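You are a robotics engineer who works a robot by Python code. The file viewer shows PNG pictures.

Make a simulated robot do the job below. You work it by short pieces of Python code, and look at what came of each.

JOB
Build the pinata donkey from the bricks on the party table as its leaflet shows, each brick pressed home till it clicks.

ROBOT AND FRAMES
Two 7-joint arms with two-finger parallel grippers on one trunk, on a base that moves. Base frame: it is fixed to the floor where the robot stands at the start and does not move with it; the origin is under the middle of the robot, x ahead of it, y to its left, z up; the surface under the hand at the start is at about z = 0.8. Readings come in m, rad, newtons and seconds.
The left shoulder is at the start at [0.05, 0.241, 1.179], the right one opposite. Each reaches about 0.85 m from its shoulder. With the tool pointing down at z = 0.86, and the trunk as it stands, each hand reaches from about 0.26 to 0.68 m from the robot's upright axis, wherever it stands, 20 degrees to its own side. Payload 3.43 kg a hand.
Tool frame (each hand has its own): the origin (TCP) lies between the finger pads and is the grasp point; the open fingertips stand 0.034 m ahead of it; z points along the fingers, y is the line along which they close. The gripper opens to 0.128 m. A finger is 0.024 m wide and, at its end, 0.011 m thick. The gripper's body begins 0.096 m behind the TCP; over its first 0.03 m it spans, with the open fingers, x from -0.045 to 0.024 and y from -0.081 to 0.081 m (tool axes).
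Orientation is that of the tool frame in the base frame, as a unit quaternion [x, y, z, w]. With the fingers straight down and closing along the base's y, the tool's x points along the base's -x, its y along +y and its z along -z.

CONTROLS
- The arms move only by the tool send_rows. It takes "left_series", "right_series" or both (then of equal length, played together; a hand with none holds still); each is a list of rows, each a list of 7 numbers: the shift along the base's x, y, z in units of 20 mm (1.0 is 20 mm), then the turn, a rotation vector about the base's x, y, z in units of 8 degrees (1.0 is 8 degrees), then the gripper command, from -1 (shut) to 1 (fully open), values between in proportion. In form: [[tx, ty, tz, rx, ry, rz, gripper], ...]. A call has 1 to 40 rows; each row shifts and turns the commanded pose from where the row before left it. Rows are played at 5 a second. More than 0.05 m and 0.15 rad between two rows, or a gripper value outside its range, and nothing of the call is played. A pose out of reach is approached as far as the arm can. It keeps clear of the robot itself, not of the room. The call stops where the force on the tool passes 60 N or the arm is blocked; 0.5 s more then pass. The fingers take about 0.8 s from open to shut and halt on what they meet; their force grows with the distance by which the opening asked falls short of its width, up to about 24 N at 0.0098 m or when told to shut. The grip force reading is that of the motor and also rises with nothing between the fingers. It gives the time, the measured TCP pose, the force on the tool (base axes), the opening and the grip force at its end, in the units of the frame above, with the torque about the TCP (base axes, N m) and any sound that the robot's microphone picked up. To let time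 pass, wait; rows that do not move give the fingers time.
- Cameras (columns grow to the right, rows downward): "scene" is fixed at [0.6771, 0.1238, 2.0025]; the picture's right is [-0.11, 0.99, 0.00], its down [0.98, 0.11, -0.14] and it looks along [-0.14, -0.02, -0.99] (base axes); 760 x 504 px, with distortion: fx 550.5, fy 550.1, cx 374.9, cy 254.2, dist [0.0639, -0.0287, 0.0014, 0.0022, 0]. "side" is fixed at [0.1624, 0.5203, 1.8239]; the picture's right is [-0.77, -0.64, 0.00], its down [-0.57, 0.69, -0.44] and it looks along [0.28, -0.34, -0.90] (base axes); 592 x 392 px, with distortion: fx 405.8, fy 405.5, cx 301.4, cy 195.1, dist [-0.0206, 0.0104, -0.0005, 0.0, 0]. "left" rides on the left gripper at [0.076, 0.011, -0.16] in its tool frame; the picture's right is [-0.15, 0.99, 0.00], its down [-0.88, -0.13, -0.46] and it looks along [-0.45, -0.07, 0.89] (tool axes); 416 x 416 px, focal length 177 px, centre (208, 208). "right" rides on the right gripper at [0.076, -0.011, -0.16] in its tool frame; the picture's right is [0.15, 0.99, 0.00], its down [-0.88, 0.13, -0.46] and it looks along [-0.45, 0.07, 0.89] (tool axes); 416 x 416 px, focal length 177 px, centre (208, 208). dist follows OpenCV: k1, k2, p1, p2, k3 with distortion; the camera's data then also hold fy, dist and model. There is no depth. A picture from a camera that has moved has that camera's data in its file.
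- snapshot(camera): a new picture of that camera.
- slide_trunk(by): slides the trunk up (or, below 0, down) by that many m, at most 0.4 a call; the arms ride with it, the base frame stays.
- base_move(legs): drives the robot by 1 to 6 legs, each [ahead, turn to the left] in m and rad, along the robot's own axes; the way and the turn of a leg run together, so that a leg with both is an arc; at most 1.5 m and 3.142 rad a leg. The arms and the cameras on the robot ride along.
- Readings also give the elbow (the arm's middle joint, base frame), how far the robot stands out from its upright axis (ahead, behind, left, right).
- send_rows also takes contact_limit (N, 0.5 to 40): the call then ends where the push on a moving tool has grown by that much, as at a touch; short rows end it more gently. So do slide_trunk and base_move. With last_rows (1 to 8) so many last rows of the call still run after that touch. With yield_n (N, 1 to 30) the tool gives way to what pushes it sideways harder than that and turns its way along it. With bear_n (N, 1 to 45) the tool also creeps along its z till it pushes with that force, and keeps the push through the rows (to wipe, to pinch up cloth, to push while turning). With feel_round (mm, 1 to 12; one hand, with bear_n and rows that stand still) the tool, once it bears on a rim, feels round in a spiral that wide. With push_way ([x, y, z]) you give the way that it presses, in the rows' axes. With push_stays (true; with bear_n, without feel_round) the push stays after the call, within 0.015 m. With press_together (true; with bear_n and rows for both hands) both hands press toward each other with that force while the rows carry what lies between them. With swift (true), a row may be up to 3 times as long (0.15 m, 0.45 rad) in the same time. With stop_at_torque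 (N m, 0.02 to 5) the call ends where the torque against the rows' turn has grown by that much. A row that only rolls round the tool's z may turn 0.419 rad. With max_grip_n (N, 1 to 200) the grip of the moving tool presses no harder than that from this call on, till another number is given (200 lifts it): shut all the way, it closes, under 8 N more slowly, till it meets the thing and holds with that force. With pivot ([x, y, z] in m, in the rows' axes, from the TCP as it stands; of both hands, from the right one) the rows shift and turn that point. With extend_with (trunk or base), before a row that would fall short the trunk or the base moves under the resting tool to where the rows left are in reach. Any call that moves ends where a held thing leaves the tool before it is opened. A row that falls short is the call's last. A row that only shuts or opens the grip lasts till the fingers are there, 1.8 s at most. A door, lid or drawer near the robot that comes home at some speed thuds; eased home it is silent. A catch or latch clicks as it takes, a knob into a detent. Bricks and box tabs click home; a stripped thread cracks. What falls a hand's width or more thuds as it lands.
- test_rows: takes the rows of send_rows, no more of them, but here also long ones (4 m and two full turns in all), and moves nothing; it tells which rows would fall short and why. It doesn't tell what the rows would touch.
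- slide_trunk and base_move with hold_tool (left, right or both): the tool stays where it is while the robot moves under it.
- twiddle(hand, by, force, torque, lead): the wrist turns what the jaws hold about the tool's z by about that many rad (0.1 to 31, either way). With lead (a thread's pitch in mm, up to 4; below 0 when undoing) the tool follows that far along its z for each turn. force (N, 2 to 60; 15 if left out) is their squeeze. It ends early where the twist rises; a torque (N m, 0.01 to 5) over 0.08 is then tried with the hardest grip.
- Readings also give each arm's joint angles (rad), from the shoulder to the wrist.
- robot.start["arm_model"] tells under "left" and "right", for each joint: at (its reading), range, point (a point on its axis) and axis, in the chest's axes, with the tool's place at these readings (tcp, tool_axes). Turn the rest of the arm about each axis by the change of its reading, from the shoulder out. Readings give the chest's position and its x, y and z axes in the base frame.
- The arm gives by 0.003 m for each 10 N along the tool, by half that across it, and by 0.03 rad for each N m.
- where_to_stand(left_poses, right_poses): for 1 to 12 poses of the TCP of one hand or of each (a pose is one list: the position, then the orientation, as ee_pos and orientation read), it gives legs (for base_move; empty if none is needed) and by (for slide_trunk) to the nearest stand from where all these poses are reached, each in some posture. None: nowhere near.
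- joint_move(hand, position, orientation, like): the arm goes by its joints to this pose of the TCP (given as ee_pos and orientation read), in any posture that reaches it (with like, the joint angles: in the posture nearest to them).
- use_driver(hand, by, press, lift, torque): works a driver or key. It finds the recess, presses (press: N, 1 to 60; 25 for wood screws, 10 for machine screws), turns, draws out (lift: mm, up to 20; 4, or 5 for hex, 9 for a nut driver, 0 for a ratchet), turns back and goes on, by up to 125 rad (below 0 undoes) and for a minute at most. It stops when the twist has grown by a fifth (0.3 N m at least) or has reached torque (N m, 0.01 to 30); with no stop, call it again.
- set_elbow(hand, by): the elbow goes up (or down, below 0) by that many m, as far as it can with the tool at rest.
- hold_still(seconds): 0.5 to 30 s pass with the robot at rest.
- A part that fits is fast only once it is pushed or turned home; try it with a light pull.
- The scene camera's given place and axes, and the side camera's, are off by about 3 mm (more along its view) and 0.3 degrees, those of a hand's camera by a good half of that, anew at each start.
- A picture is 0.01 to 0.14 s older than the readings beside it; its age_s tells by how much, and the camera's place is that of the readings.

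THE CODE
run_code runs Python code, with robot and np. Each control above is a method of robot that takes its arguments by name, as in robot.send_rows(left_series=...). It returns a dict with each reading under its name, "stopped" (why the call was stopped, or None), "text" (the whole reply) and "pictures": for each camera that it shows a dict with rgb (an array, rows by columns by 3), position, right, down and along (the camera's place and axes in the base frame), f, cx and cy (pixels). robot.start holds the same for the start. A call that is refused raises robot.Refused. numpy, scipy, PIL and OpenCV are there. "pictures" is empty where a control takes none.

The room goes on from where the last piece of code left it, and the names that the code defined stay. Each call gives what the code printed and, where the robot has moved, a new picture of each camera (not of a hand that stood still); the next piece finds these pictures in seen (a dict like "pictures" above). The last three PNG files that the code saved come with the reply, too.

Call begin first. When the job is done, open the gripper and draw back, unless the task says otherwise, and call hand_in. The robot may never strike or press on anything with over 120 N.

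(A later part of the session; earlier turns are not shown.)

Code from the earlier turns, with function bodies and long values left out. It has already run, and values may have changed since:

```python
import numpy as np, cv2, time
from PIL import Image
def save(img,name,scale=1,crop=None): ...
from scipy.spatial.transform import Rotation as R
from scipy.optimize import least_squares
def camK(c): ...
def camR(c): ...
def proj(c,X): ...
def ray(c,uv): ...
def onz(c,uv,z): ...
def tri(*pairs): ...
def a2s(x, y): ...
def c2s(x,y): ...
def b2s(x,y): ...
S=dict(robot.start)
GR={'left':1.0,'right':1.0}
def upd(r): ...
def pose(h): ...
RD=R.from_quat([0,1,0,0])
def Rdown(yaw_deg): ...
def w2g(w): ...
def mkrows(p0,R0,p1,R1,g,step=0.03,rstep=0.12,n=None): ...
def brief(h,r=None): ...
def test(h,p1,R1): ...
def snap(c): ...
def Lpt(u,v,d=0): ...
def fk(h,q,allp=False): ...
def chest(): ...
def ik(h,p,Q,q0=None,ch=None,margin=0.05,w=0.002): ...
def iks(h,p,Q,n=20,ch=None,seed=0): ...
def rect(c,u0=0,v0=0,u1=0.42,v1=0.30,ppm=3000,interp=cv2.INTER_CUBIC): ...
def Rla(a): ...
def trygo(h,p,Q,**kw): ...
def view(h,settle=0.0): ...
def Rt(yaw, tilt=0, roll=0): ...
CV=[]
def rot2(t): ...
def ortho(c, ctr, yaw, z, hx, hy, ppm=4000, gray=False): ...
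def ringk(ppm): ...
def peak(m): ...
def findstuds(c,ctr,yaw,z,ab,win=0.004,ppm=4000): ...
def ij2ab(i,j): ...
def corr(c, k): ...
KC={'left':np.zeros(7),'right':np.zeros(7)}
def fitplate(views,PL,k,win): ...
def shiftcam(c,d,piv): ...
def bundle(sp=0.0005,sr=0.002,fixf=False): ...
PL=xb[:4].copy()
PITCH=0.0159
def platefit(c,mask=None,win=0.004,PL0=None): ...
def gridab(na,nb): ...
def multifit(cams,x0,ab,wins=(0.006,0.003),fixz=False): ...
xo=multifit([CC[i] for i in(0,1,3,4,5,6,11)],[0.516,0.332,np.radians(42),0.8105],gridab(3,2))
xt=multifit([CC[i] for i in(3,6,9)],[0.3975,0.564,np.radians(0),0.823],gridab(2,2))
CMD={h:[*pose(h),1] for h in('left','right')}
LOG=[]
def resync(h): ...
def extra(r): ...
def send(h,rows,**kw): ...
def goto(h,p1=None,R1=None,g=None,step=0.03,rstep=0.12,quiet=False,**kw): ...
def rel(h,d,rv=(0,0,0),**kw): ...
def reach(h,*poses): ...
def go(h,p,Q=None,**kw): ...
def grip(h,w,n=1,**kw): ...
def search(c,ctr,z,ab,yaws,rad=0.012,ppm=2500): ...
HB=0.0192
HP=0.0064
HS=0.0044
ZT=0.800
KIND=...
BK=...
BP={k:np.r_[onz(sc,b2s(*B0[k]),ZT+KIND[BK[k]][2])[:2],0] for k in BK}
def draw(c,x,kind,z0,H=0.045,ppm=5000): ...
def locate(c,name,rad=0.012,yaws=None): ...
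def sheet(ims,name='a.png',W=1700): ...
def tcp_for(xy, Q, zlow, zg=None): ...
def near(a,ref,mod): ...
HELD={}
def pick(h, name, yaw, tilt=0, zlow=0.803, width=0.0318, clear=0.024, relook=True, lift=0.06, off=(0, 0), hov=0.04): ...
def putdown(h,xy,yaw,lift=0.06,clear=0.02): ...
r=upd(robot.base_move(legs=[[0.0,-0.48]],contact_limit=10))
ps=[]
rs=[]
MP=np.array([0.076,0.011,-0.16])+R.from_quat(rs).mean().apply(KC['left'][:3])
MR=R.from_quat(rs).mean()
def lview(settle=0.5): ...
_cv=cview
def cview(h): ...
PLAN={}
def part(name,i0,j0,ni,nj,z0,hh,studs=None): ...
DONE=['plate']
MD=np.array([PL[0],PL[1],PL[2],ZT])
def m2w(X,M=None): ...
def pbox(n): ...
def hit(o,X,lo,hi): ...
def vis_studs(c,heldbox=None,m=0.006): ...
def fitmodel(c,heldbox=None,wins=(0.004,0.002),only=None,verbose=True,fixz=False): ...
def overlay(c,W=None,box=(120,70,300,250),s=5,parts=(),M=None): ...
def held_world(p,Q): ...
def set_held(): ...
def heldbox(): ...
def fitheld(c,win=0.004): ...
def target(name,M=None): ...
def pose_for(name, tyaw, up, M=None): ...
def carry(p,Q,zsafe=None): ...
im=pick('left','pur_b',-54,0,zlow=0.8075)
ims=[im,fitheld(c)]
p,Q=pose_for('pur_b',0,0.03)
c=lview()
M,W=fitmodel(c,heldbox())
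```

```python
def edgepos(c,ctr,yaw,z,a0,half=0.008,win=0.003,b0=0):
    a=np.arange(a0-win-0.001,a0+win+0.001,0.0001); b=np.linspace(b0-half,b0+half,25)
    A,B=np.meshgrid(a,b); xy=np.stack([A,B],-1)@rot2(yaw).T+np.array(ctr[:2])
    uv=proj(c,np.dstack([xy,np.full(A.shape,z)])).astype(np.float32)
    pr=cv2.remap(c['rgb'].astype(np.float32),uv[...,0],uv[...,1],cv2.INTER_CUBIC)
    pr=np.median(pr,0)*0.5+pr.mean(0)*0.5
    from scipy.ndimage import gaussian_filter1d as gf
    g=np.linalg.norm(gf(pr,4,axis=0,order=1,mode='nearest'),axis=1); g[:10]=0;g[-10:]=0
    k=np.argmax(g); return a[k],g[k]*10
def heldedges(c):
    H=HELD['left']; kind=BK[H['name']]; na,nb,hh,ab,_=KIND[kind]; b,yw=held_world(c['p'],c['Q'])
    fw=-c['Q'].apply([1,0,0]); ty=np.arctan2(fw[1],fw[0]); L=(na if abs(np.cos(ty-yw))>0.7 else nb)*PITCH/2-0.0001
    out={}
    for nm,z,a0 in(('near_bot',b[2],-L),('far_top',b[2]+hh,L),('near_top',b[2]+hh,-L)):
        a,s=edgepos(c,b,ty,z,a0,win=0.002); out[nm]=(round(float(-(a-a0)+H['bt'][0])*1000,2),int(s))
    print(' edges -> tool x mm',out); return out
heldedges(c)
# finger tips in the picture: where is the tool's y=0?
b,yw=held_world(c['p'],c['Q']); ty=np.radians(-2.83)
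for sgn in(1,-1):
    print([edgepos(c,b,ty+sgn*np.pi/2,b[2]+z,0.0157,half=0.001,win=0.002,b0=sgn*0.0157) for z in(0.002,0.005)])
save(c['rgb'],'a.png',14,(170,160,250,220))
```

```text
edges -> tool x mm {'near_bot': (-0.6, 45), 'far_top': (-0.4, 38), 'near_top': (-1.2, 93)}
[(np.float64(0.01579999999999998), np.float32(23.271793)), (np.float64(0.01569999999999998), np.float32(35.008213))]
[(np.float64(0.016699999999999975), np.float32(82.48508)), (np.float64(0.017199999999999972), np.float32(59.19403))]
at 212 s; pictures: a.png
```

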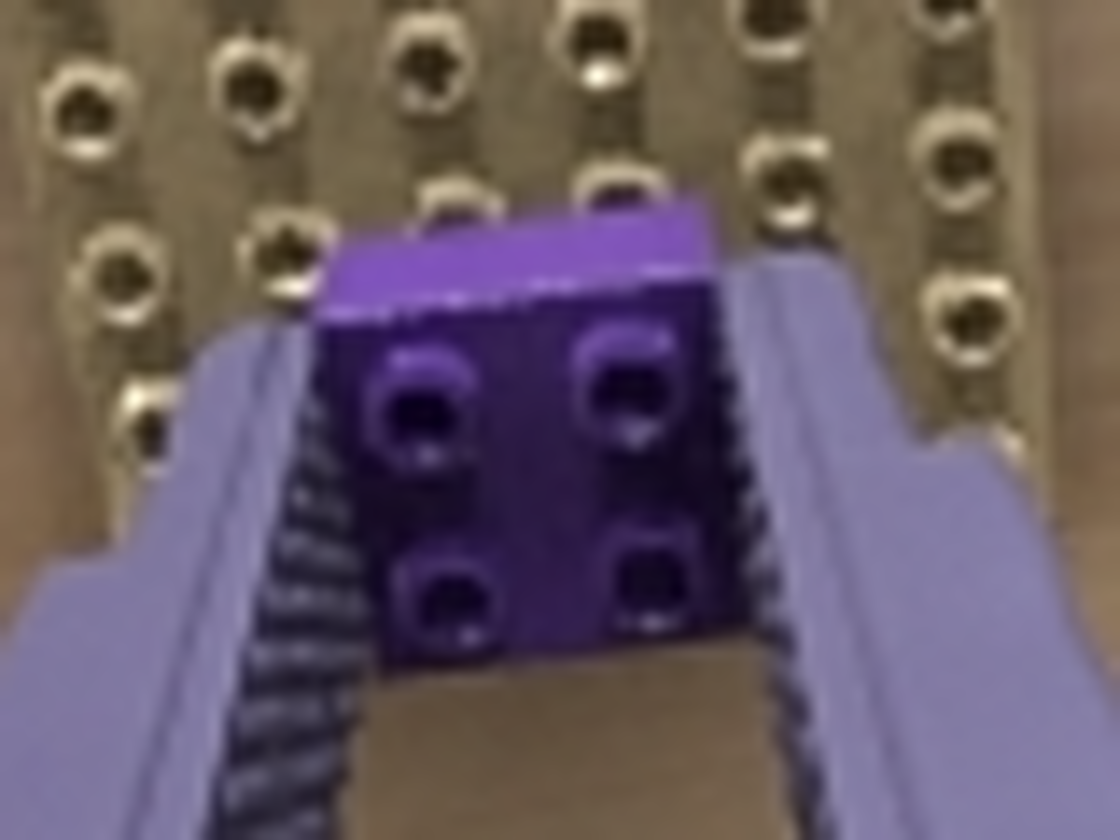

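```python
H=HELD['left']; H['bt'][:2]=[-0.0002,-0.0004]
def servo(name,tyaw,up,tol=0.0003,it=3,**kw):
    global MD
    for k in range(it):
        c=lview(); M,W=fitmodel(c,heldbox(),**kw); MD[:3]=M[:3]
        p,Q=pose_for(name,tyaw,up,M); d=p-CMD['left'][0]; dy=np.degrees((Q*CMD['left'][1].inv()).as_rotvec())
        print(' error mm',(d*1000).round(2),'deg',dy.round(2))
        if np.linalg.norm(d[:2])<tol and abs(d[2])<0.001 and abs(dy[2])<0.4: break
        goto('left',p,Q,step=0.008,quiet=True,contact_limit=5)
    return c,M,W
p,Q=pose_for('pur_b',0,0.008,M); go('left',p,Q,step=0.008,contact_limit=5)
c,M,W=servo('pur_b',0,0.008)
z_seat=pose_for('pur_b',0,0,M)[0][2]; print('seat z',z_seat)
def stepdown(dz,n=1,fmax=25):
    for k in range(n):
        r=send('left',[[0,0,-dz/0.02,0,0,0,GR['left']]]+[[0,0,0,0,0,0,GR['left']]]*2)
        p,Q=pose('left'); print('cmd %.1f meas %.1f'%((CMD['left'][0][2]-z_seat)*1000,(p[2]-z_seat)*1000),'dxy',((p-CMD['left'][0])[:2]*1000).round(1),'F',S['left_force'],'T',S['left_wrist_torque'],'w',S['left_width'])
        if r['stopped'] or np.linalg.norm(S['left_force'])>fmax or 'click' in r['text']: break
stepdown(0.001,9,12)
c=lview(0); Image.fromarray(overlay(c,None,parts=['pur_b'],M=M,box=(150,120,270,230),s=8)).save('b.png')
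```

```text
left t=213.7 p [0.636  0.4585 0.857 ] rv [ 0.   -0.11 -2.64] F [-0.4, 0.4, -0.1] T [0.03, -0.01, -0.03] w 0.0306 gf 24.0 stop None
 model [0.5895 0.4595] yaw 176.78 z 0.8000 n 42 / 42 e 0.07 d [ 0.63 -0.1   0.01]
   px res: {}
 error mm [ 0.45 -0.98 -0.21] deg [ 0.    0.01 -0.25]
 model [0.5888 0.4592] yaw 177.06 z 0.8000 n 42 / 42 e 0.05 d [-0.74 -0.36  0.04]
   px res: {}
 error mm [-0.71  0.01 -0.13] deg [-0.03  0.02  0.27]
 model [0.5892 0.4591] yaw 177.26 z 0.7998 n 42 / 42 e 0.06 d [ 0.41 -0.08 -0.2 ]
   px res: {}
 error mm [ 0.36 -0.02 -0.24] deg [-0.03  0.02  0.23]
seat z 0.8477148544099624
cmd 7.0 meas 7.3 dxy [-0.9  0.2] F [0.3, 0.4, -0.2] T [0.01, 0.0, 0.01] w 0.0306
cmd 6.0 meas 6.0 dxy [-1.  -0.7] F [-0.8, 0.1, 0.3] T [0.02, 0.04, -0.04] w 0.0306
cmd 5.2 meas 6.7 dxy [0.1 0.7] F [0.7, -0.1, 0.3] T [0.01, 0.01, -0.03] w 0.0306
cmd 4.1 meas 3.8 dxy [-0.3  0. ] F [0.4, 1.2, 0.0] T [0.02, -0.01, -0.01] w 0.0306
cmd 3.1 meas 3.8 dxy [-0.4 -0.1] F [0.1, -0.4, 3.0] T [0.02, 0.01, 0.01] w 0.0306
cmd 2.1 meas 3.7 dxy [-0.4 -0.1] F [-0.6, 0.0, 4.5] T [0.03, -0.03, 0.02] w 0.0306
cmd 1.1 meas 3.7 dxy [-0.4 -0.1] F [-1.8, 0.2, 5.9] T [0.03, -0.03, 0.01] w 0.0306
cmd 0.1 meas 3.7 dxy [-0.5 -0.1] F [-0.9, 0.3, 8.4] T [0.04, -0.07, -0.02] w 0.0306
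cmd 3.7 meas 3.7 dxy [0. 0.] F [-1.7, 0.6, 11.0] T [-0.01, -0.07, -0.01] w 0.0305
at 223 s; pictures: scene, left, side, b.png
```

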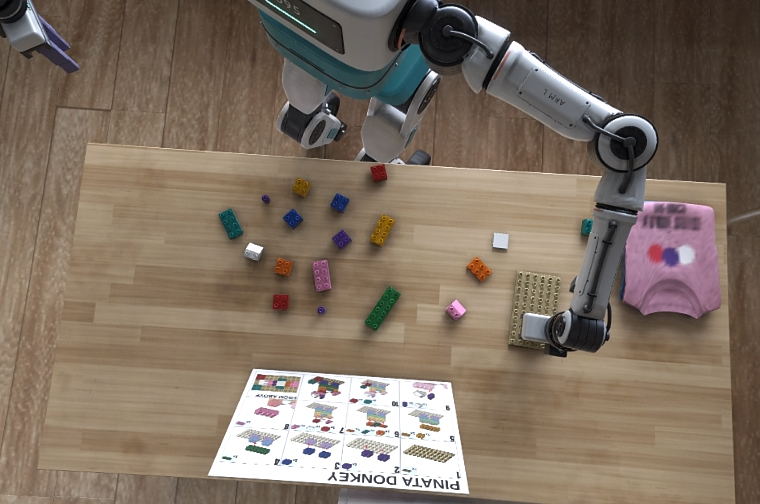

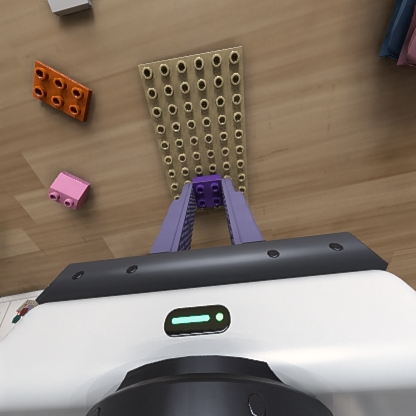

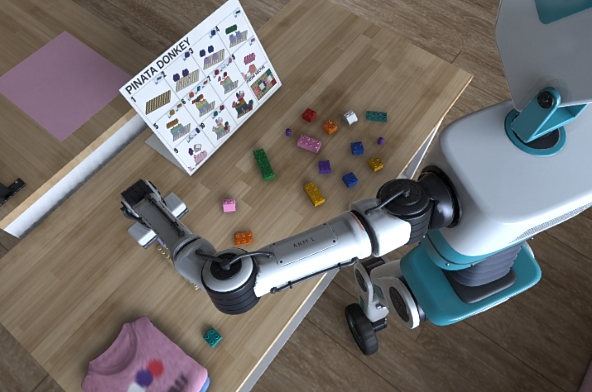

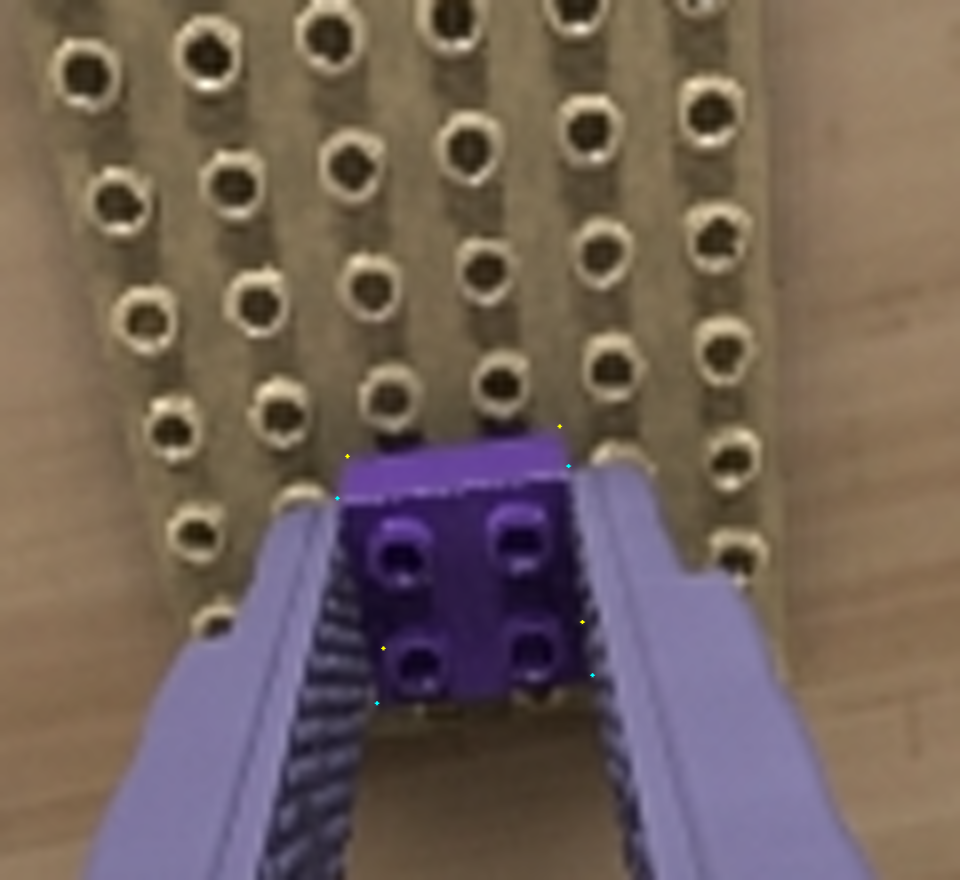

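```python
M2,W=fitmodel(c,heldbox()); p,Q=pose_for('pur_b',0,0,M2); print('to seat mm',((p-c['p'])*1000).round(2),np.degrees((Q*c['Q'].inv()).as_rotvec()))
def send(h,rows,**kw):
    r=upd(robot.send_rows(**{h+'_series':rows},**kw)); GR[h]=rows[-1][6]; LOG.append(r['text']); extra(r)
    p,Q,n=CMD[h]; pm,Qm=pose(h)
    for w in rows:
        p=p+np.array(w[:3])*0.02; Q=R.from_rotvec(np.array(w[3:6])*np.radians(8))*Q
    if r['stopped'] or 'bear_n' in kw: resync(h)
    elif np.linalg.norm(S[h+'_force'])>2.2: CMD[h]=[p,Q,n]
    elif np.linalg.norm(pm-p)>0.003: print('resync',((pm-p)*1000).round(1)); resync(h)
    else:
        n=min(n+1,12); CMD[h]=[p+(pm-p)/n,R.from_rotvec((Qm*Q.inv()).as_rotvec()/n)*Q,n]
    return r
CMD['left'][0][2]=z_seat-0.0009
stepdown(0.001,8,24)
```

```text
model [0.5888 0.4593] yaw 177.13 z 0.8001 n 42 / 42 e 0.07 d [-0.42  0.25  0.1 ]
   px res: {}
to seat mm [ 0.52  0.14 -3.38] [-0.1059  0.3465 -0.3512]
cmd -1.9 meas 3.7 dxy [0. 0.] F [-2.5, 0.4, 12.4] T [0.05, -0.07, 0.0] w 0.0305
cmd -2.9 meas 3.6 dxy [0. 0.] F [-3.2, 0.8, 14.4] T [0.03, -0.06, -0.01] w 0.0305
cmd -3.9 meas 3.6 dxy [ 0.  -0.1] F [-4.0, 0.3, 16.4] T [0.04, -0.11, -0.01] w 0.0305
cmd -4.9 meas 3.6 dxy [-0.1 -0.1] F [-3.6, 0.5, 17.9] T [0.02, -0.13, -0.01] w 0.0305
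cmd -5.9 meas 3.5 dxy [ 0.  -0.1] F [-4.0, 0.1, 19.7] T [0.01, -0.13, 0.0] w 0.0305
cmd -6.9 meas 3.5 dxy [ 0.  -0.1] F [-2.8, 0.7, 22.2] T [0.01, -0.09, -0.07] w 0.0305
   >> heard: click
cmd -7.9 meas -0.1 dxy [0.3 0.2] F [-0.5, 0.8, 14.6] T [0.05, 0.15, -0.04] w 0.0306
at 228 s; pictures: scene, left, side
```

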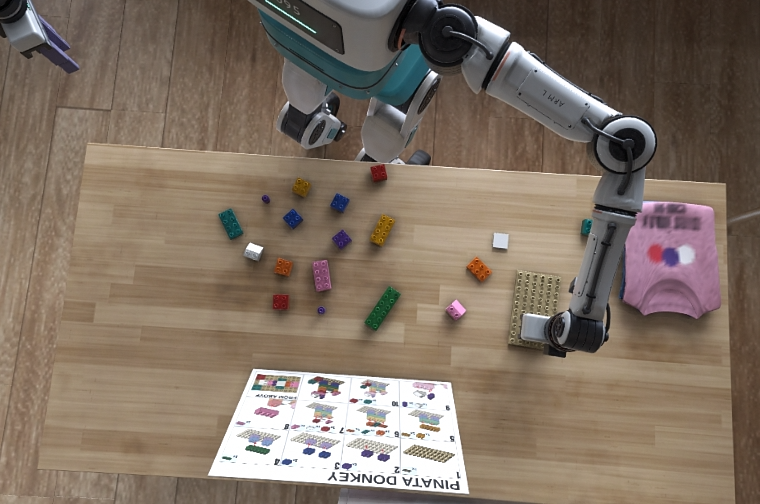

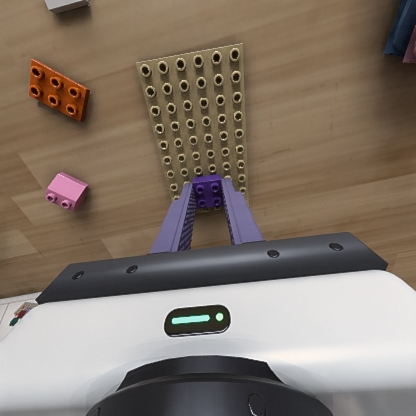

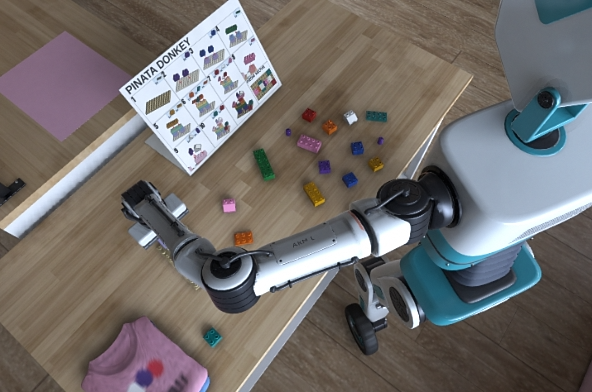

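```python
def release(name,tyaw=0,clear=0.008,up=0.035):
    H=HELD['left']; p=CMD['left'][0].copy(); p[2]=pose('left')[0][2]-0.0006
    goto('left',p,step=0.003)
    c=lview(0); M2,W=fitmodel(c,heldbox()); print(' seated brick in tool mm',(c['Q'].inv().apply(target(name,M2)-c['p'])*1000).round(2),'assumed',(H['bt']*1000).round(2))
    grip('left',H['width']+clear); brief('left')
    rel('left',[0,0,up],step=0.008,quiet=True,contact_limit=6)
    HELD['left']=None
def check(names=(),name='b.png',box=(110,60,310,240),s=6):
    global MD
    c=lview(); M,W=fitmodel(c); MD[:3]=M[:3]; Image.fromarray(overlay(c,W,parts=names,M=M,box=box,s=s)).save(name); return c
release('pur_b'); DONE.append('pur_b'); rel('left',[0,0,0.01],g=w2g(0.1),quiet=True); c=check(['pur_b'])
```

```text
left t=228.7 p [0.636  0.4574 0.8476] rv [ 0.11 -0.23 -2.75] F [-0.1, 0.6, 2.2] T [-0.01, -0.06, 0.01] w 0.0305 gf 23.5 stop None
 model [0.5879 0.4592] yaw 177.10 z 0.8000 n 42 / 42 e 0.05 d [-1.27  0.12  0.01]
   px res: {}
 seated brick in tool mm [ 0.37 -0.5  40.59] assumed [-0.2  -0.4  41.51]
left t=229.5 p [0.6361 0.4581 0.8465] rv [ 0.23 -0.23 -2.75] F [0.2, 0.8, 0.2] T [0.02, -0.01, -0.02] w 0.0395 gf 0.1 stop None
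 model [0.5888 0.4596] yaw 176.95 z 0.8000 n 55 / 55 e 0.06 d [-0.39  0.57  0.04]
   px res: {'pur_b': (4, [0.01, -0.17])}
at 233 s; pictures: scene, left, side, b.png
```

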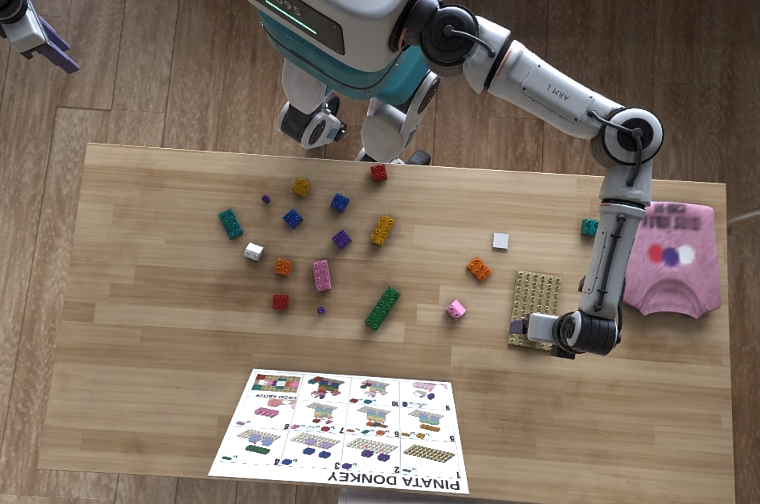

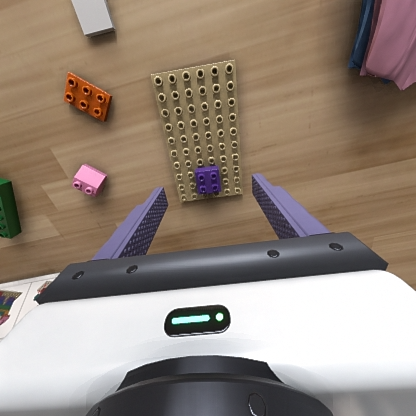

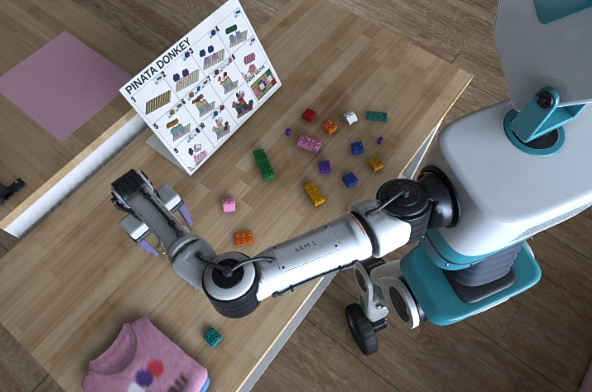

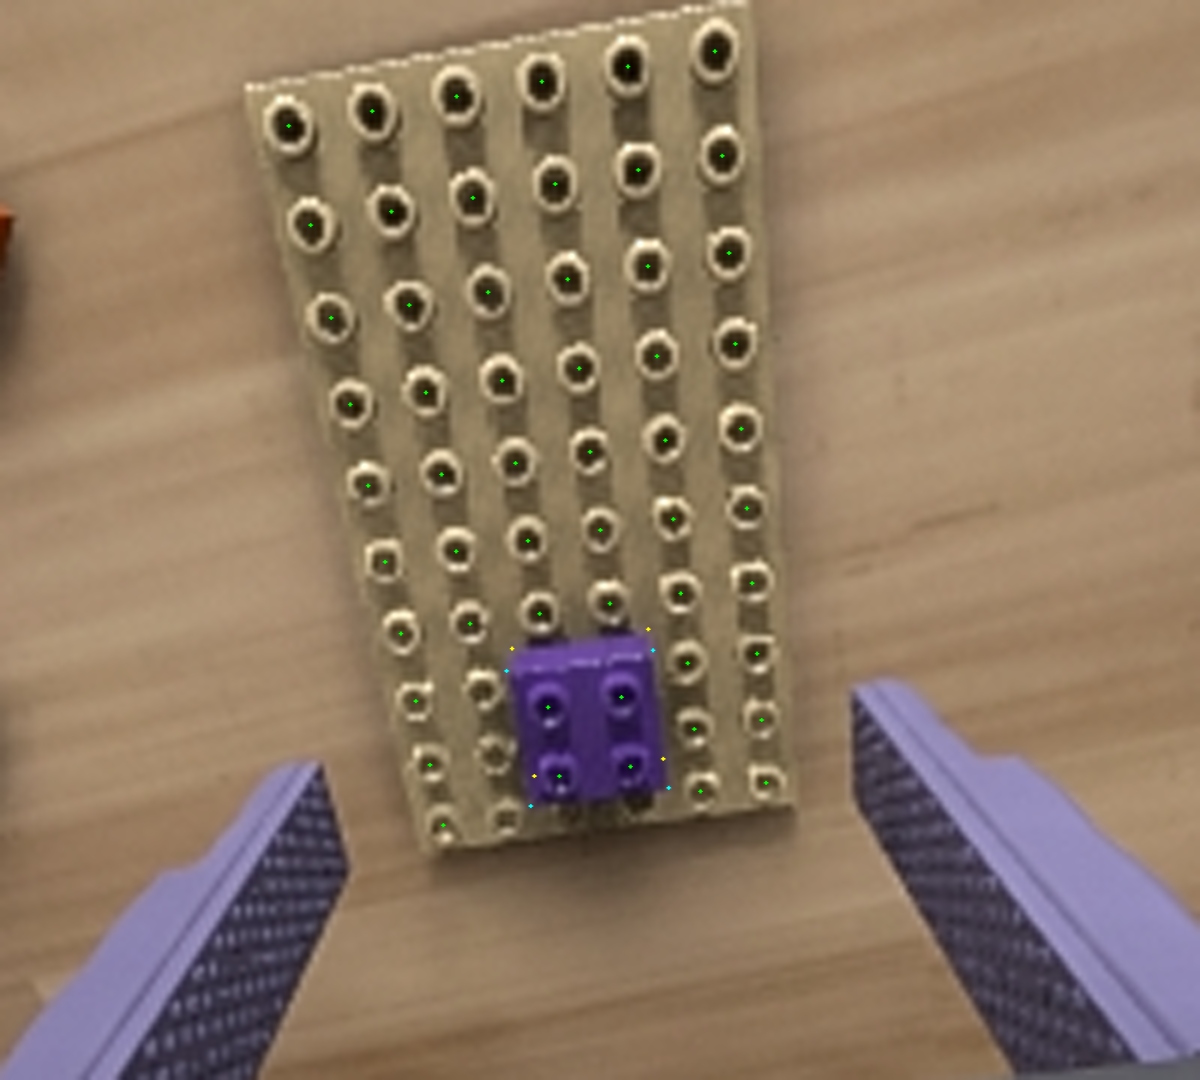

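```python
def clearance(name,yaw,width=0.0318,clear=0.024,off=(0,0)):
    y=yaw if BK[name]=='ear' else near(np.degrees(BP[name][2]),yaw,90); t=np.radians(y); ctr=BP[name][:2]+rot2(t)@np.array(off)
    w=(width+clear)/2; g=np.array([[a,s*b] for a in np.linspace(-0.012,0.012,7) for b in np.linspace(width/2,w+0.014,6) for s in(1,-1)])@rot2(t).T+ctr
    out=[]
    for k in BK:
        if k==name or k in DONE: continue
        na,nb=KIND[BK[k]][:2]; l=np.abs((g-BP[k][:2])@rot2(BP[k][2]))-np.array([na,nb])*PITCH/2
        out.append((float(np.linalg.norm(np.maximum(l,0),axis=1).min()),k))
    return min(out)
def press(name,M,tyaw=0,fmax=32,nclick=1,step=0.0015):
    global z_seat
    z_seat=pose_for(name,tyaw,0,M)[0][2]; g=GR['left']; clicks=0
    dz=CMD['left'][0][2]-(z_seat+0.004); lat=np.zeros(2)
    for k in range(45):
        r=send('left',[[lat[0]/0.02,lat[1]/0.02,-dz/0.02,0,0,0,g]]+[[0,0,0,0,0,0,g]]*2)
        p,Q=pose('left'); F=np.array(S['left_force'])
        print('  cmd %.1f meas %.1f'%((CMD['left'][0][2]-z_seat)*1000,(p[2]-z_seat)*1000),'F',S['left_force'],'T',S['left_wrist_torque'],'w',S['left_width'])
        clicks+=r['text'].count('click')
        if clicks>=nclick: return True
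        if r['stopped'] or F[2]>fmax or np.linalg.norm(F[:2])>10: return False
        if p[2]-z_seat<-0.002: print('sank with no click'); return False
        dz=step; lat=np.clip(F[:2]*0.00008,-0.0003,0.0003)*(np.abs(F[:2])>1.2)*(F[2]>4)
    return False
def fetch(name,yaw,tyaw=0,tilt=0,zlow=0.8045,width=0.0318,clear=0.024,off=(0,0),hover=0.03):
    cl=clearance(name,yaw,width,clear,off); print('clearance',cl)
    if cl[0]<0.004: raise RuntimeError('tight')
    y=yaw if BK[name]=='ear' else near(np.degrees(BP[name][2]),yaw,90); Q=Rt(y,tilt)
    carry(tcp_for(BP[name],Q,zlow)+[0,0,0.04],Q)
    ims=[pick('left',name,yaw,tilt,zlow,width,clear,off=off)]; set_held(); H=HELD['left']; H['bt'][1]=-0.00045
    ims.append(fitheld(lview()))
    p,Q=pose_for(name,tyaw,hover); carry(p,Q); c=lview(); ims.append(fitheld(c))
    if not tilt: heldedges(c)
    m=np.mean(H['meas'],0); H['bt'][[0,2]]=m[[0,2]]; print(' use',(H['bt']*1000).round(2),'from pick',(H['bt0']*1000).round(2))
    if np.abs(m-H['bt0']).max()>0.002: sheet(ims); raise RuntimeError('held pose odd')
    M,W=fitmodel(c,heldbox()); MD[:3]=M[:3]; sheet(ims); return M
def seat(name,M,tyaw=0,fmax=32,nclick=1,up=0.0075,clear=0.008,**kw):
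    p,Q=pose_for(name,tyaw,up,M); go('left',p,Q,step=0.008,contact_limit=5,quiet=True)
    c,M,W=servo(name,tyaw,up,tol=0.0004,**kw)
    ok=press(name,M,tyaw,fmax,nclick)
    return ok,M
def finish(name,tyaw=0,clear=0.008):
    release(name,tyaw,clear); DONE.append(name); rel('left',[0,0,0.01],g=w2g(0.1),quiet=True); return check([name])
for k in BK:
    if k in('pslope','or23','tile','teal22','red_a'): print(k,BP[k])
BP['or23']=xo[0][:3].copy(); BP['teal22']=xt[0][:3].copy(); BP['tile']=np.array([0.4468,0.3762,0])
M=fetch('pur_a',-43,zlow=0.8075); ok,M=seat('pur_a',M)
if ok: finish('pur_a')
```

```text
red_a [0.3248 0.0924 0.    ]
pslope [0.6085 0.2887 0.    ]
or23 [0.5147 0.3328 0.    ]
tile [0.446  0.3742 0.    ]
teal22 [0.3981 0.5625 0.    ]
clearance (0.027756315400261262, 'blue_b')
pur_a score 0.38 [0.4825 0.0294] yaw 46.1 [np.int64(4)] 0.09 moved [1.4 1.6]
left t=242.8 p [0.4823 0.0285 0.8409] rv [  0.     0.35 -43.9 ] F [-0.2, -0.3, -0.4] T [-0.02, 0.02, -0.01] w 0.0305 gf 24.0 stop None
 held pur_a in tool mm [ 0.82 -0.86 41.43] dyaw 0.37 [np.int64(4)] e 0.06
 held pur_a in tool mm [ 1.   -0.49 41.43] dyaw 0.05 [np.int64(4)] e 0.07
 edges -> tool x mm {'near_bot': (-0.12, 47), 'far_top': (1.98, 17), 'near_top': (-0.52, 85)}
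 use [ 0.91 -0.45 41.43] from pick [ 0.08  0.   41.43]
 model [0.5885 0.4586] yaw 176.95 z 0.8003 n 22 / 22 e 0.07 d [-0.32 -0.99  0.3 ]
   px res: {'pur_b': (4, [0.0, 0.12])}
 model [0.5886 0.4596] yaw 176.90 z 0.8001 n 22 / 22 e 0.05 d [0.14 0.94 0.08]
   px res: {'pur_b': (2, [0.11, -0.06])}
 error mm [ 0.15  0.92 -0.23] deg [-0.01  0.01 -0.06]
 model [0.5887 0.4594] yaw 176.79 z 0.8000 n 22 / 22 e 0.04 d [ 0.1  -0.23 -0.  ]
   px res: {'pur_b': (2, [0.02, -0.1])}
 error mm [ 0.24 -0.15 -0.06] deg [-0.02  0.01 -0.11]
  cmd 4.0 meas 4.5 F [-0.2, -0.7, -0.5] T [-0.01, 0.0, 0.03] w 0.0305
  cmd 2.6 meas 2.9 F [-0.1, -0.1, 1.1] T [0.0, 0.02, -0.05] w 0.0305
  cmd 1.1 meas 2.5 F [-0.1, 0.1, 3.6] T [0.0, 0.03, -0.05] w 0.0305
  cmd -0.4 meas 3.1 F [-1.0, 0.5, 6.6] T [0.0, 0.02, -0.06] w 0.0305
  cmd -1.9 meas 2.9 F [-1.6, -0.3, 8.3] T [0.01, 0.06, -0.02] w 0.0305
  cmd -3.4 meas 2.3 F [-1.0, 0.3, 8.8] T [0.03, 0.06, -0.05] w 0.0305
   >> heard: click
  cmd -4.9 meas -0.9 F [-0.3, 1.0, 10.8] T [0.01, 0.08, -0.05] w 0.0305
left t=258.1 p [0.5745 0.4602 0.8469] rv [ 0.23 -0.11 -2.98] F [0.1, 0.2, 1.4] T [0.0, -0.05, -0.02] w 0.0305 gf 23.8 stop None
 model [0.5884 0.4596] yaw 176.90 z 0.7987 n 20 / 22 e 0.09 d [-0.26  0.25 -1.26]
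   px res: {'pur_b': (2, [0.15, -0.06])}
 seated brick in tool mm [ 0.94 -0.45 41.21] assumed [ 0.91 -0.45 41.43]
left t=258.9 p [0.5722 0.459  0.8454] rv [ 0.23 -0.11 -2.98] F [-0.2, -0.3, -0.4] T [0.04, -0.01, 0.01] w 0.0397 gf 0.0 stop None
 model [0.5887 0.4594] yaw 176.90 z 0.8000 n 47 / 50 e 0.07 d [ 0.03  0.06 -0.04]
   px res: {'pur_a': (4, [-0.07, 0.02]), 'pur_b': (3, [0.06, -0.09])}
at 262 s; pictures: scene, left, side, a.png, b.png
```

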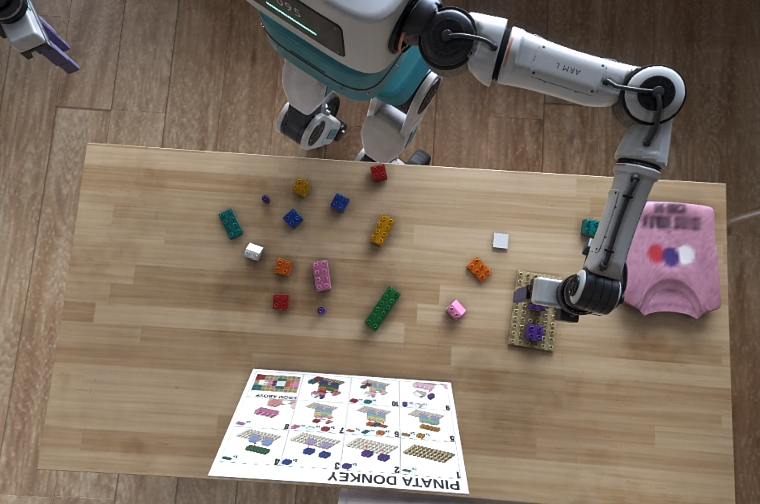

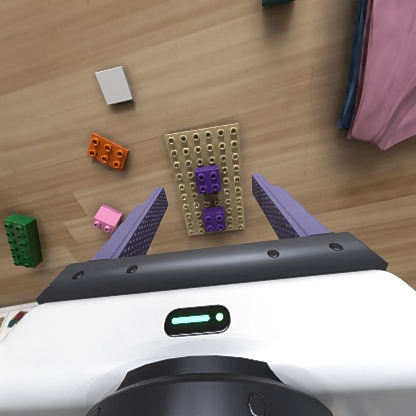

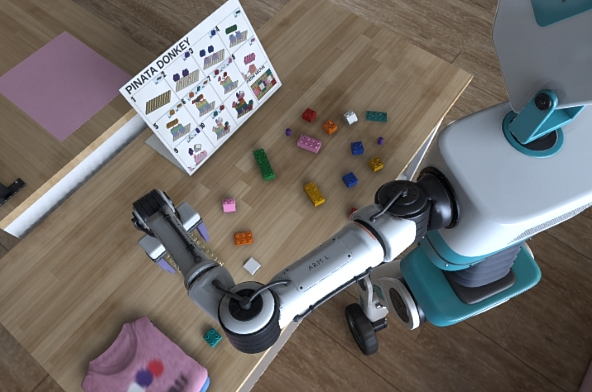

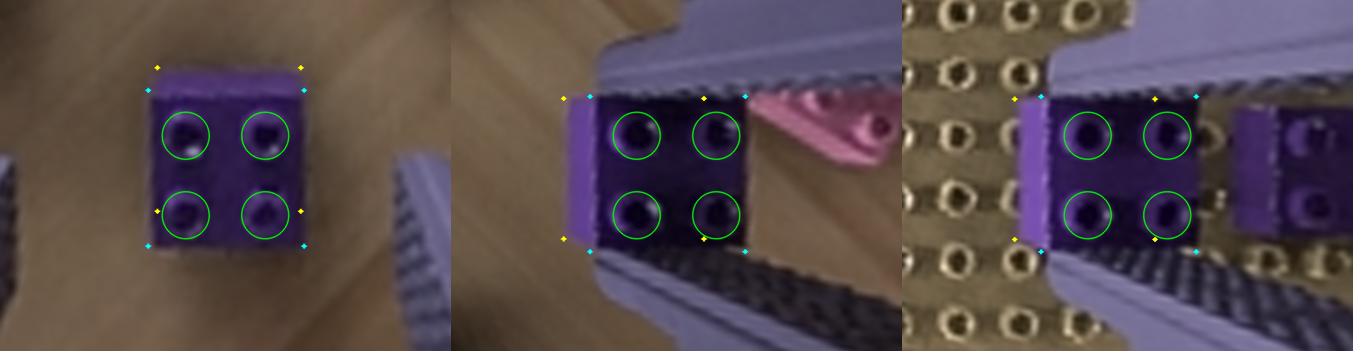

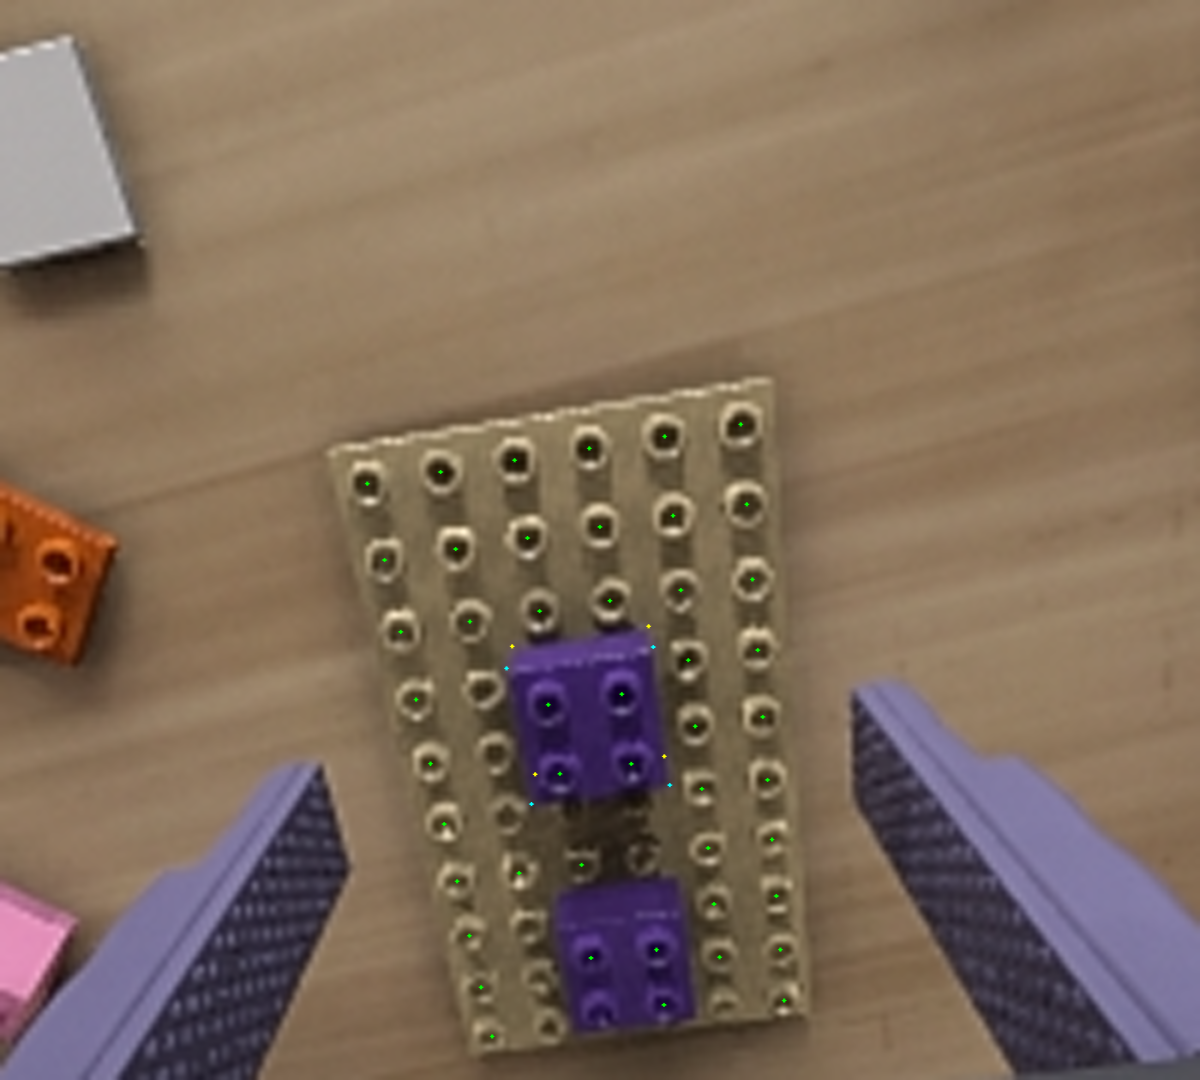

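```python
M=fetch('blue_b',-20); ok,M=seat('blue_b',M,fmax=26)
if ok:
    finish('blue_b')
    M=fetch('blue_a',-40); ok,M=seat('blue_a',M,fmax=26)
    if ok: finish('blue_a')
```

```text
clearance (0.03443650305996082, 'yel22')
blue_b score 0.31 [0.4003 0.0151] yaw 69.1 [np.int64(4)] 0.05 moved [0.2 1.2]
left t=271.9 p [0.4025 0.0154 0.8369] rv [ -0.12   0.12 -20.98] F [0.2, 0.4, -0.3] T [-0.04, 0.01, -0.02] w 0.0307 gf 23.8 stop None
 held blue_b in tool mm [ 0.02 -0.52 38.24] dyaw 0.11 [np.int64(4)] e 0.09
 held blue_b in tool mm [ 0.18 -0.4  38.24] dyaw 0.68 [np.int64(4)] e 0.05
 edges -> tool x mm {'near_bot': (-0.59, 82), 'far_top': (-0.29, 56), 'near_top': (-1.29, 86)}
 use [ 0.1  -0.45 38.24] from pick [ 0.31  0.   38.24]
 model [0.5887 0.4592] yaw 177.32 z 0.8009 n 37 / 37 e 0.06 d [-0.04 -0.23  0.89]
   px res: {'pur_a': (4, [-0.11, 0.05])}
 model [0.5894 0.4586] yaw 177.17 z 0.8005 n 37 / 37 e 0.09 d [ 0.7  -0.62  0.53]
   px res: {'pur_a': (4, [-0.09, 0.07])}
 error mm [ 0.79 -0.9  -0.33] deg [ 0.02  0.02 -0.12]
 model [0.5889 0.4588] yaw 177.04 z 0.8004 n 37 / 37 e 0.06 d [-0.49  0.29  0.41]
   px res: {'pur_a': (4, [-0.03, 0.06])}
 error mm [-0.4   0.03 -0.18] deg [ 0.02  0.02 -0.12]
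 model [0.5889 0.4592] yaw 176.95 z 0.8007 n 37 / 37 e 0.06 d [-0.01  0.38  0.67]
   px res: {'pur_a': (4, [-0.1, 0.12])}
 error mm [0.13 0.25 0.33] deg [ 0.02  0.02 -0.09]
  cmd 4.0 meas 4.0 F [-1.2, -0.8, -0.5] T [-0.01, 0.01, 0.02] w 0.0307
  cmd 2.5 meas 2.9 F [0.3, -0.1, 0.5] T [0.03, -0.01, -0.02] w 0.0307
  cmd 1.2 meas 2.8 F [0.6, -1.3, 1.6] T [-0.05, 0.02, 0.04] w 0.0307
  cmd -0.3 meas 2.6 F [-0.7, -0.7, 3.8] T [0.06, 0.02, -0.01] w 0.0307
  cmd -1.8 meas 2.4 F [-0.4, 0.5, 7.7] T [0.02, 0.04, 0.0] w 0.0307
  cmd -3.3 meas 1.7 F [-1.3, 0.4, 9.5] T [0.02, 0.04, -0.01] w 0.0307
  cmd -4.8 meas 1.6 F [-1.2, 1.1, 10.8] T [0.03, 0.01, -0.02] w 0.0307
  cmd -6.3 meas -0.4 F [-1.1, 0.7, 10.6] T [0.01, 0.04, -0.01] w 0.0307
   >> heard: click
  cmd -7.8 meas -2.2 F [-0.8, 1.2, 12.8] T [0.04, 0.07, -0.03] w 0.0307
left t=290.7 p [0.6368 0.4561 0.8624] rv [-0.23  0.   -2.86] F [-1.3, -0.5, 4.9] T [0.04, -0.06, 0.04] w 0.0307 gf 23.4 stop None
 model [0.5883 0.4588] yaw 177.32 z 0.7987 n 37 / 37 e 0.08 d [-0.55 -0.46 -1.32]
   px res: {'pur_a': (4, [-0.12, -0.05])}
 seated brick in tool mm [ 0.21 -0.4  37.42] assumed [ 0.1  -0.45 38.24]
left t=291.9 p [0.6368 0.4563 0.8626] rv [-0.23  0.   -2.86] F [0.1, 0.6, -0.3] T [-0.02, 0.0, 0.03] w 0.0399 gf 0.2 stop None
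 model [0.5888 0.4581] yaw 177.27 z 0.7994 n 47 / 47 e 0.07 d [-0.05 -1.13 -0.59]
   px res: {'blue_b': (4, [0.08, -0.07]), 'pur_a': (4, [-0.06, -0.07])}
clearance (0.021355625269093226, 'ear_a')
blue_a score 0.33 [ 0.4484 -0.0829] yaw 49.1 [np.int64(4)] 0.05 moved [1.4 1.2]
left t=306.1 p [ 0.4471 -0.0836  0.8384] rv [  0.23   0.23 -40.71] F [0.3, 0.2, -0.5] T [0.0, -0.02, 0.0] w 0.0309 gf 24.0 stop None
 held blue_a in tool mm [-0.11 -0.58 38.48] dyaw -0.05 [np.int64(4)] e 0.19
 held blue_a in tool mm [ 0.18 -0.28 38.48] dyaw 0.10 [np.int64(4)] e 0.06
 edges -> tool x mm {'near_bot': (-0.57, 89), 'far_top': (-0.37, 37), 'near_top': (-1.27, 89)}
 use [ 0.04 -0.45 38.48] from pick [-0.07  0.   38.48]
 model [0.5878 0.4588] yaw 177.54 z 0.7998 n 20 / 22 e 0.04 d [-1.04  0.74 -0.22]
   px res: {'blue_b': (2, [-0.03, 0.09])}
resync [-1.6 -2.6  0.3]
 model [0.587  0.4575] yaw 177.31 z 0.8007 n 19 / 19 e 0.06 d [-0.8  -1.31  0.72]
   px res: {'blue_b': (1, [0.04, -0.11])}
 error mm [0.78 1.32 0.6 ] deg [-0.11  0.35 -0.28]
 model [0.5873 0.4581] yaw 177.49 z 0.8001 n 20 / 20 e 0.07 d [0.3  0.58 0.12]
   px res: {'blue_b': (2, [0.09, -0.04])}
 error mm [-0.51  0.19 -0.39] deg [ 0.05 -0.23  0.33]
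 model [0.5873 0.4576] yaw 177.24 z 0.8006 n 20 / 20 e 0.06 d [ 0.02 -0.53  0.55]
   px res: {'blue_b': (2, [0.02, 0.01])}
 error mm [-0.32 -0.84 -0.1 ] deg [-0.   -0.11 -0.25]
  cmd 3.7 meas 2.6 F [-0.4, 0.8, 0.5] T [0.02, 0.0, 0.03] w 0.0309
  cmd 2.2 meas 2.4 F [0.7, -0.1, 1.9] T [0.02, -0.04, 0.02] w 0.0309
  cmd 0.7 meas 2.1 F [0.1, 0.3, 3.5] T [0.03, -0.01, 0.01] w 0.0309
  cmd -0.8 meas 2.3 F [-0.2, 0.1, 6.0] T [0.01, 0.01, 0.02] w 0.0309
  cmd -2.3 meas 1.8 F [0.1, -0.1, 8.6] T [-0.01, -0.03, -0.01] w 0.0309
   >> heard: click
  cmd -3.8 meas -0.7 F [-0.8, 0.1, 6.9] T [-0.01, 0.0, -0.02] w 0.0309
left t=323.9 p [0.5722 0.4583 0.8639] rv [ 0.11 -0.34 -2.98] F [1.2, 0.1, 4.9] T [0.01, 0.04, 0.03] w 0.0309 gf 24.3 stop None
 model [0.588  0.4574] yaw 176.81 z 0.7994 n 18 / 18 e 0.06 d [ 0.65 -0.21 -0.57]
   px res: {}
 seated brick in tool mm [ 0.15 -0.53 38.27] assumed [ 0.04 -0.45 38.48]
left t=325.0 p [0.5724 0.4597 0.8645] rv [ 0.11 -0.23 -2.98] F [-0.2, 0.0, 0.0] T [0.02, 0.03, 0.0] w 0.0399 gf 0.1 stop None
 model [0.5883 0.4575] yaw 176.74 z 0.8012 n 39 / 45 e 0.08 d [ 0.96 -0.05  1.17]
   px res: {'blue_a': (4, [-0.09, -0.17]), 'blue_b': (1, [-0.03, -0.22])}
at 328 s; pictures: scene, left, side, a.png, b.png
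```

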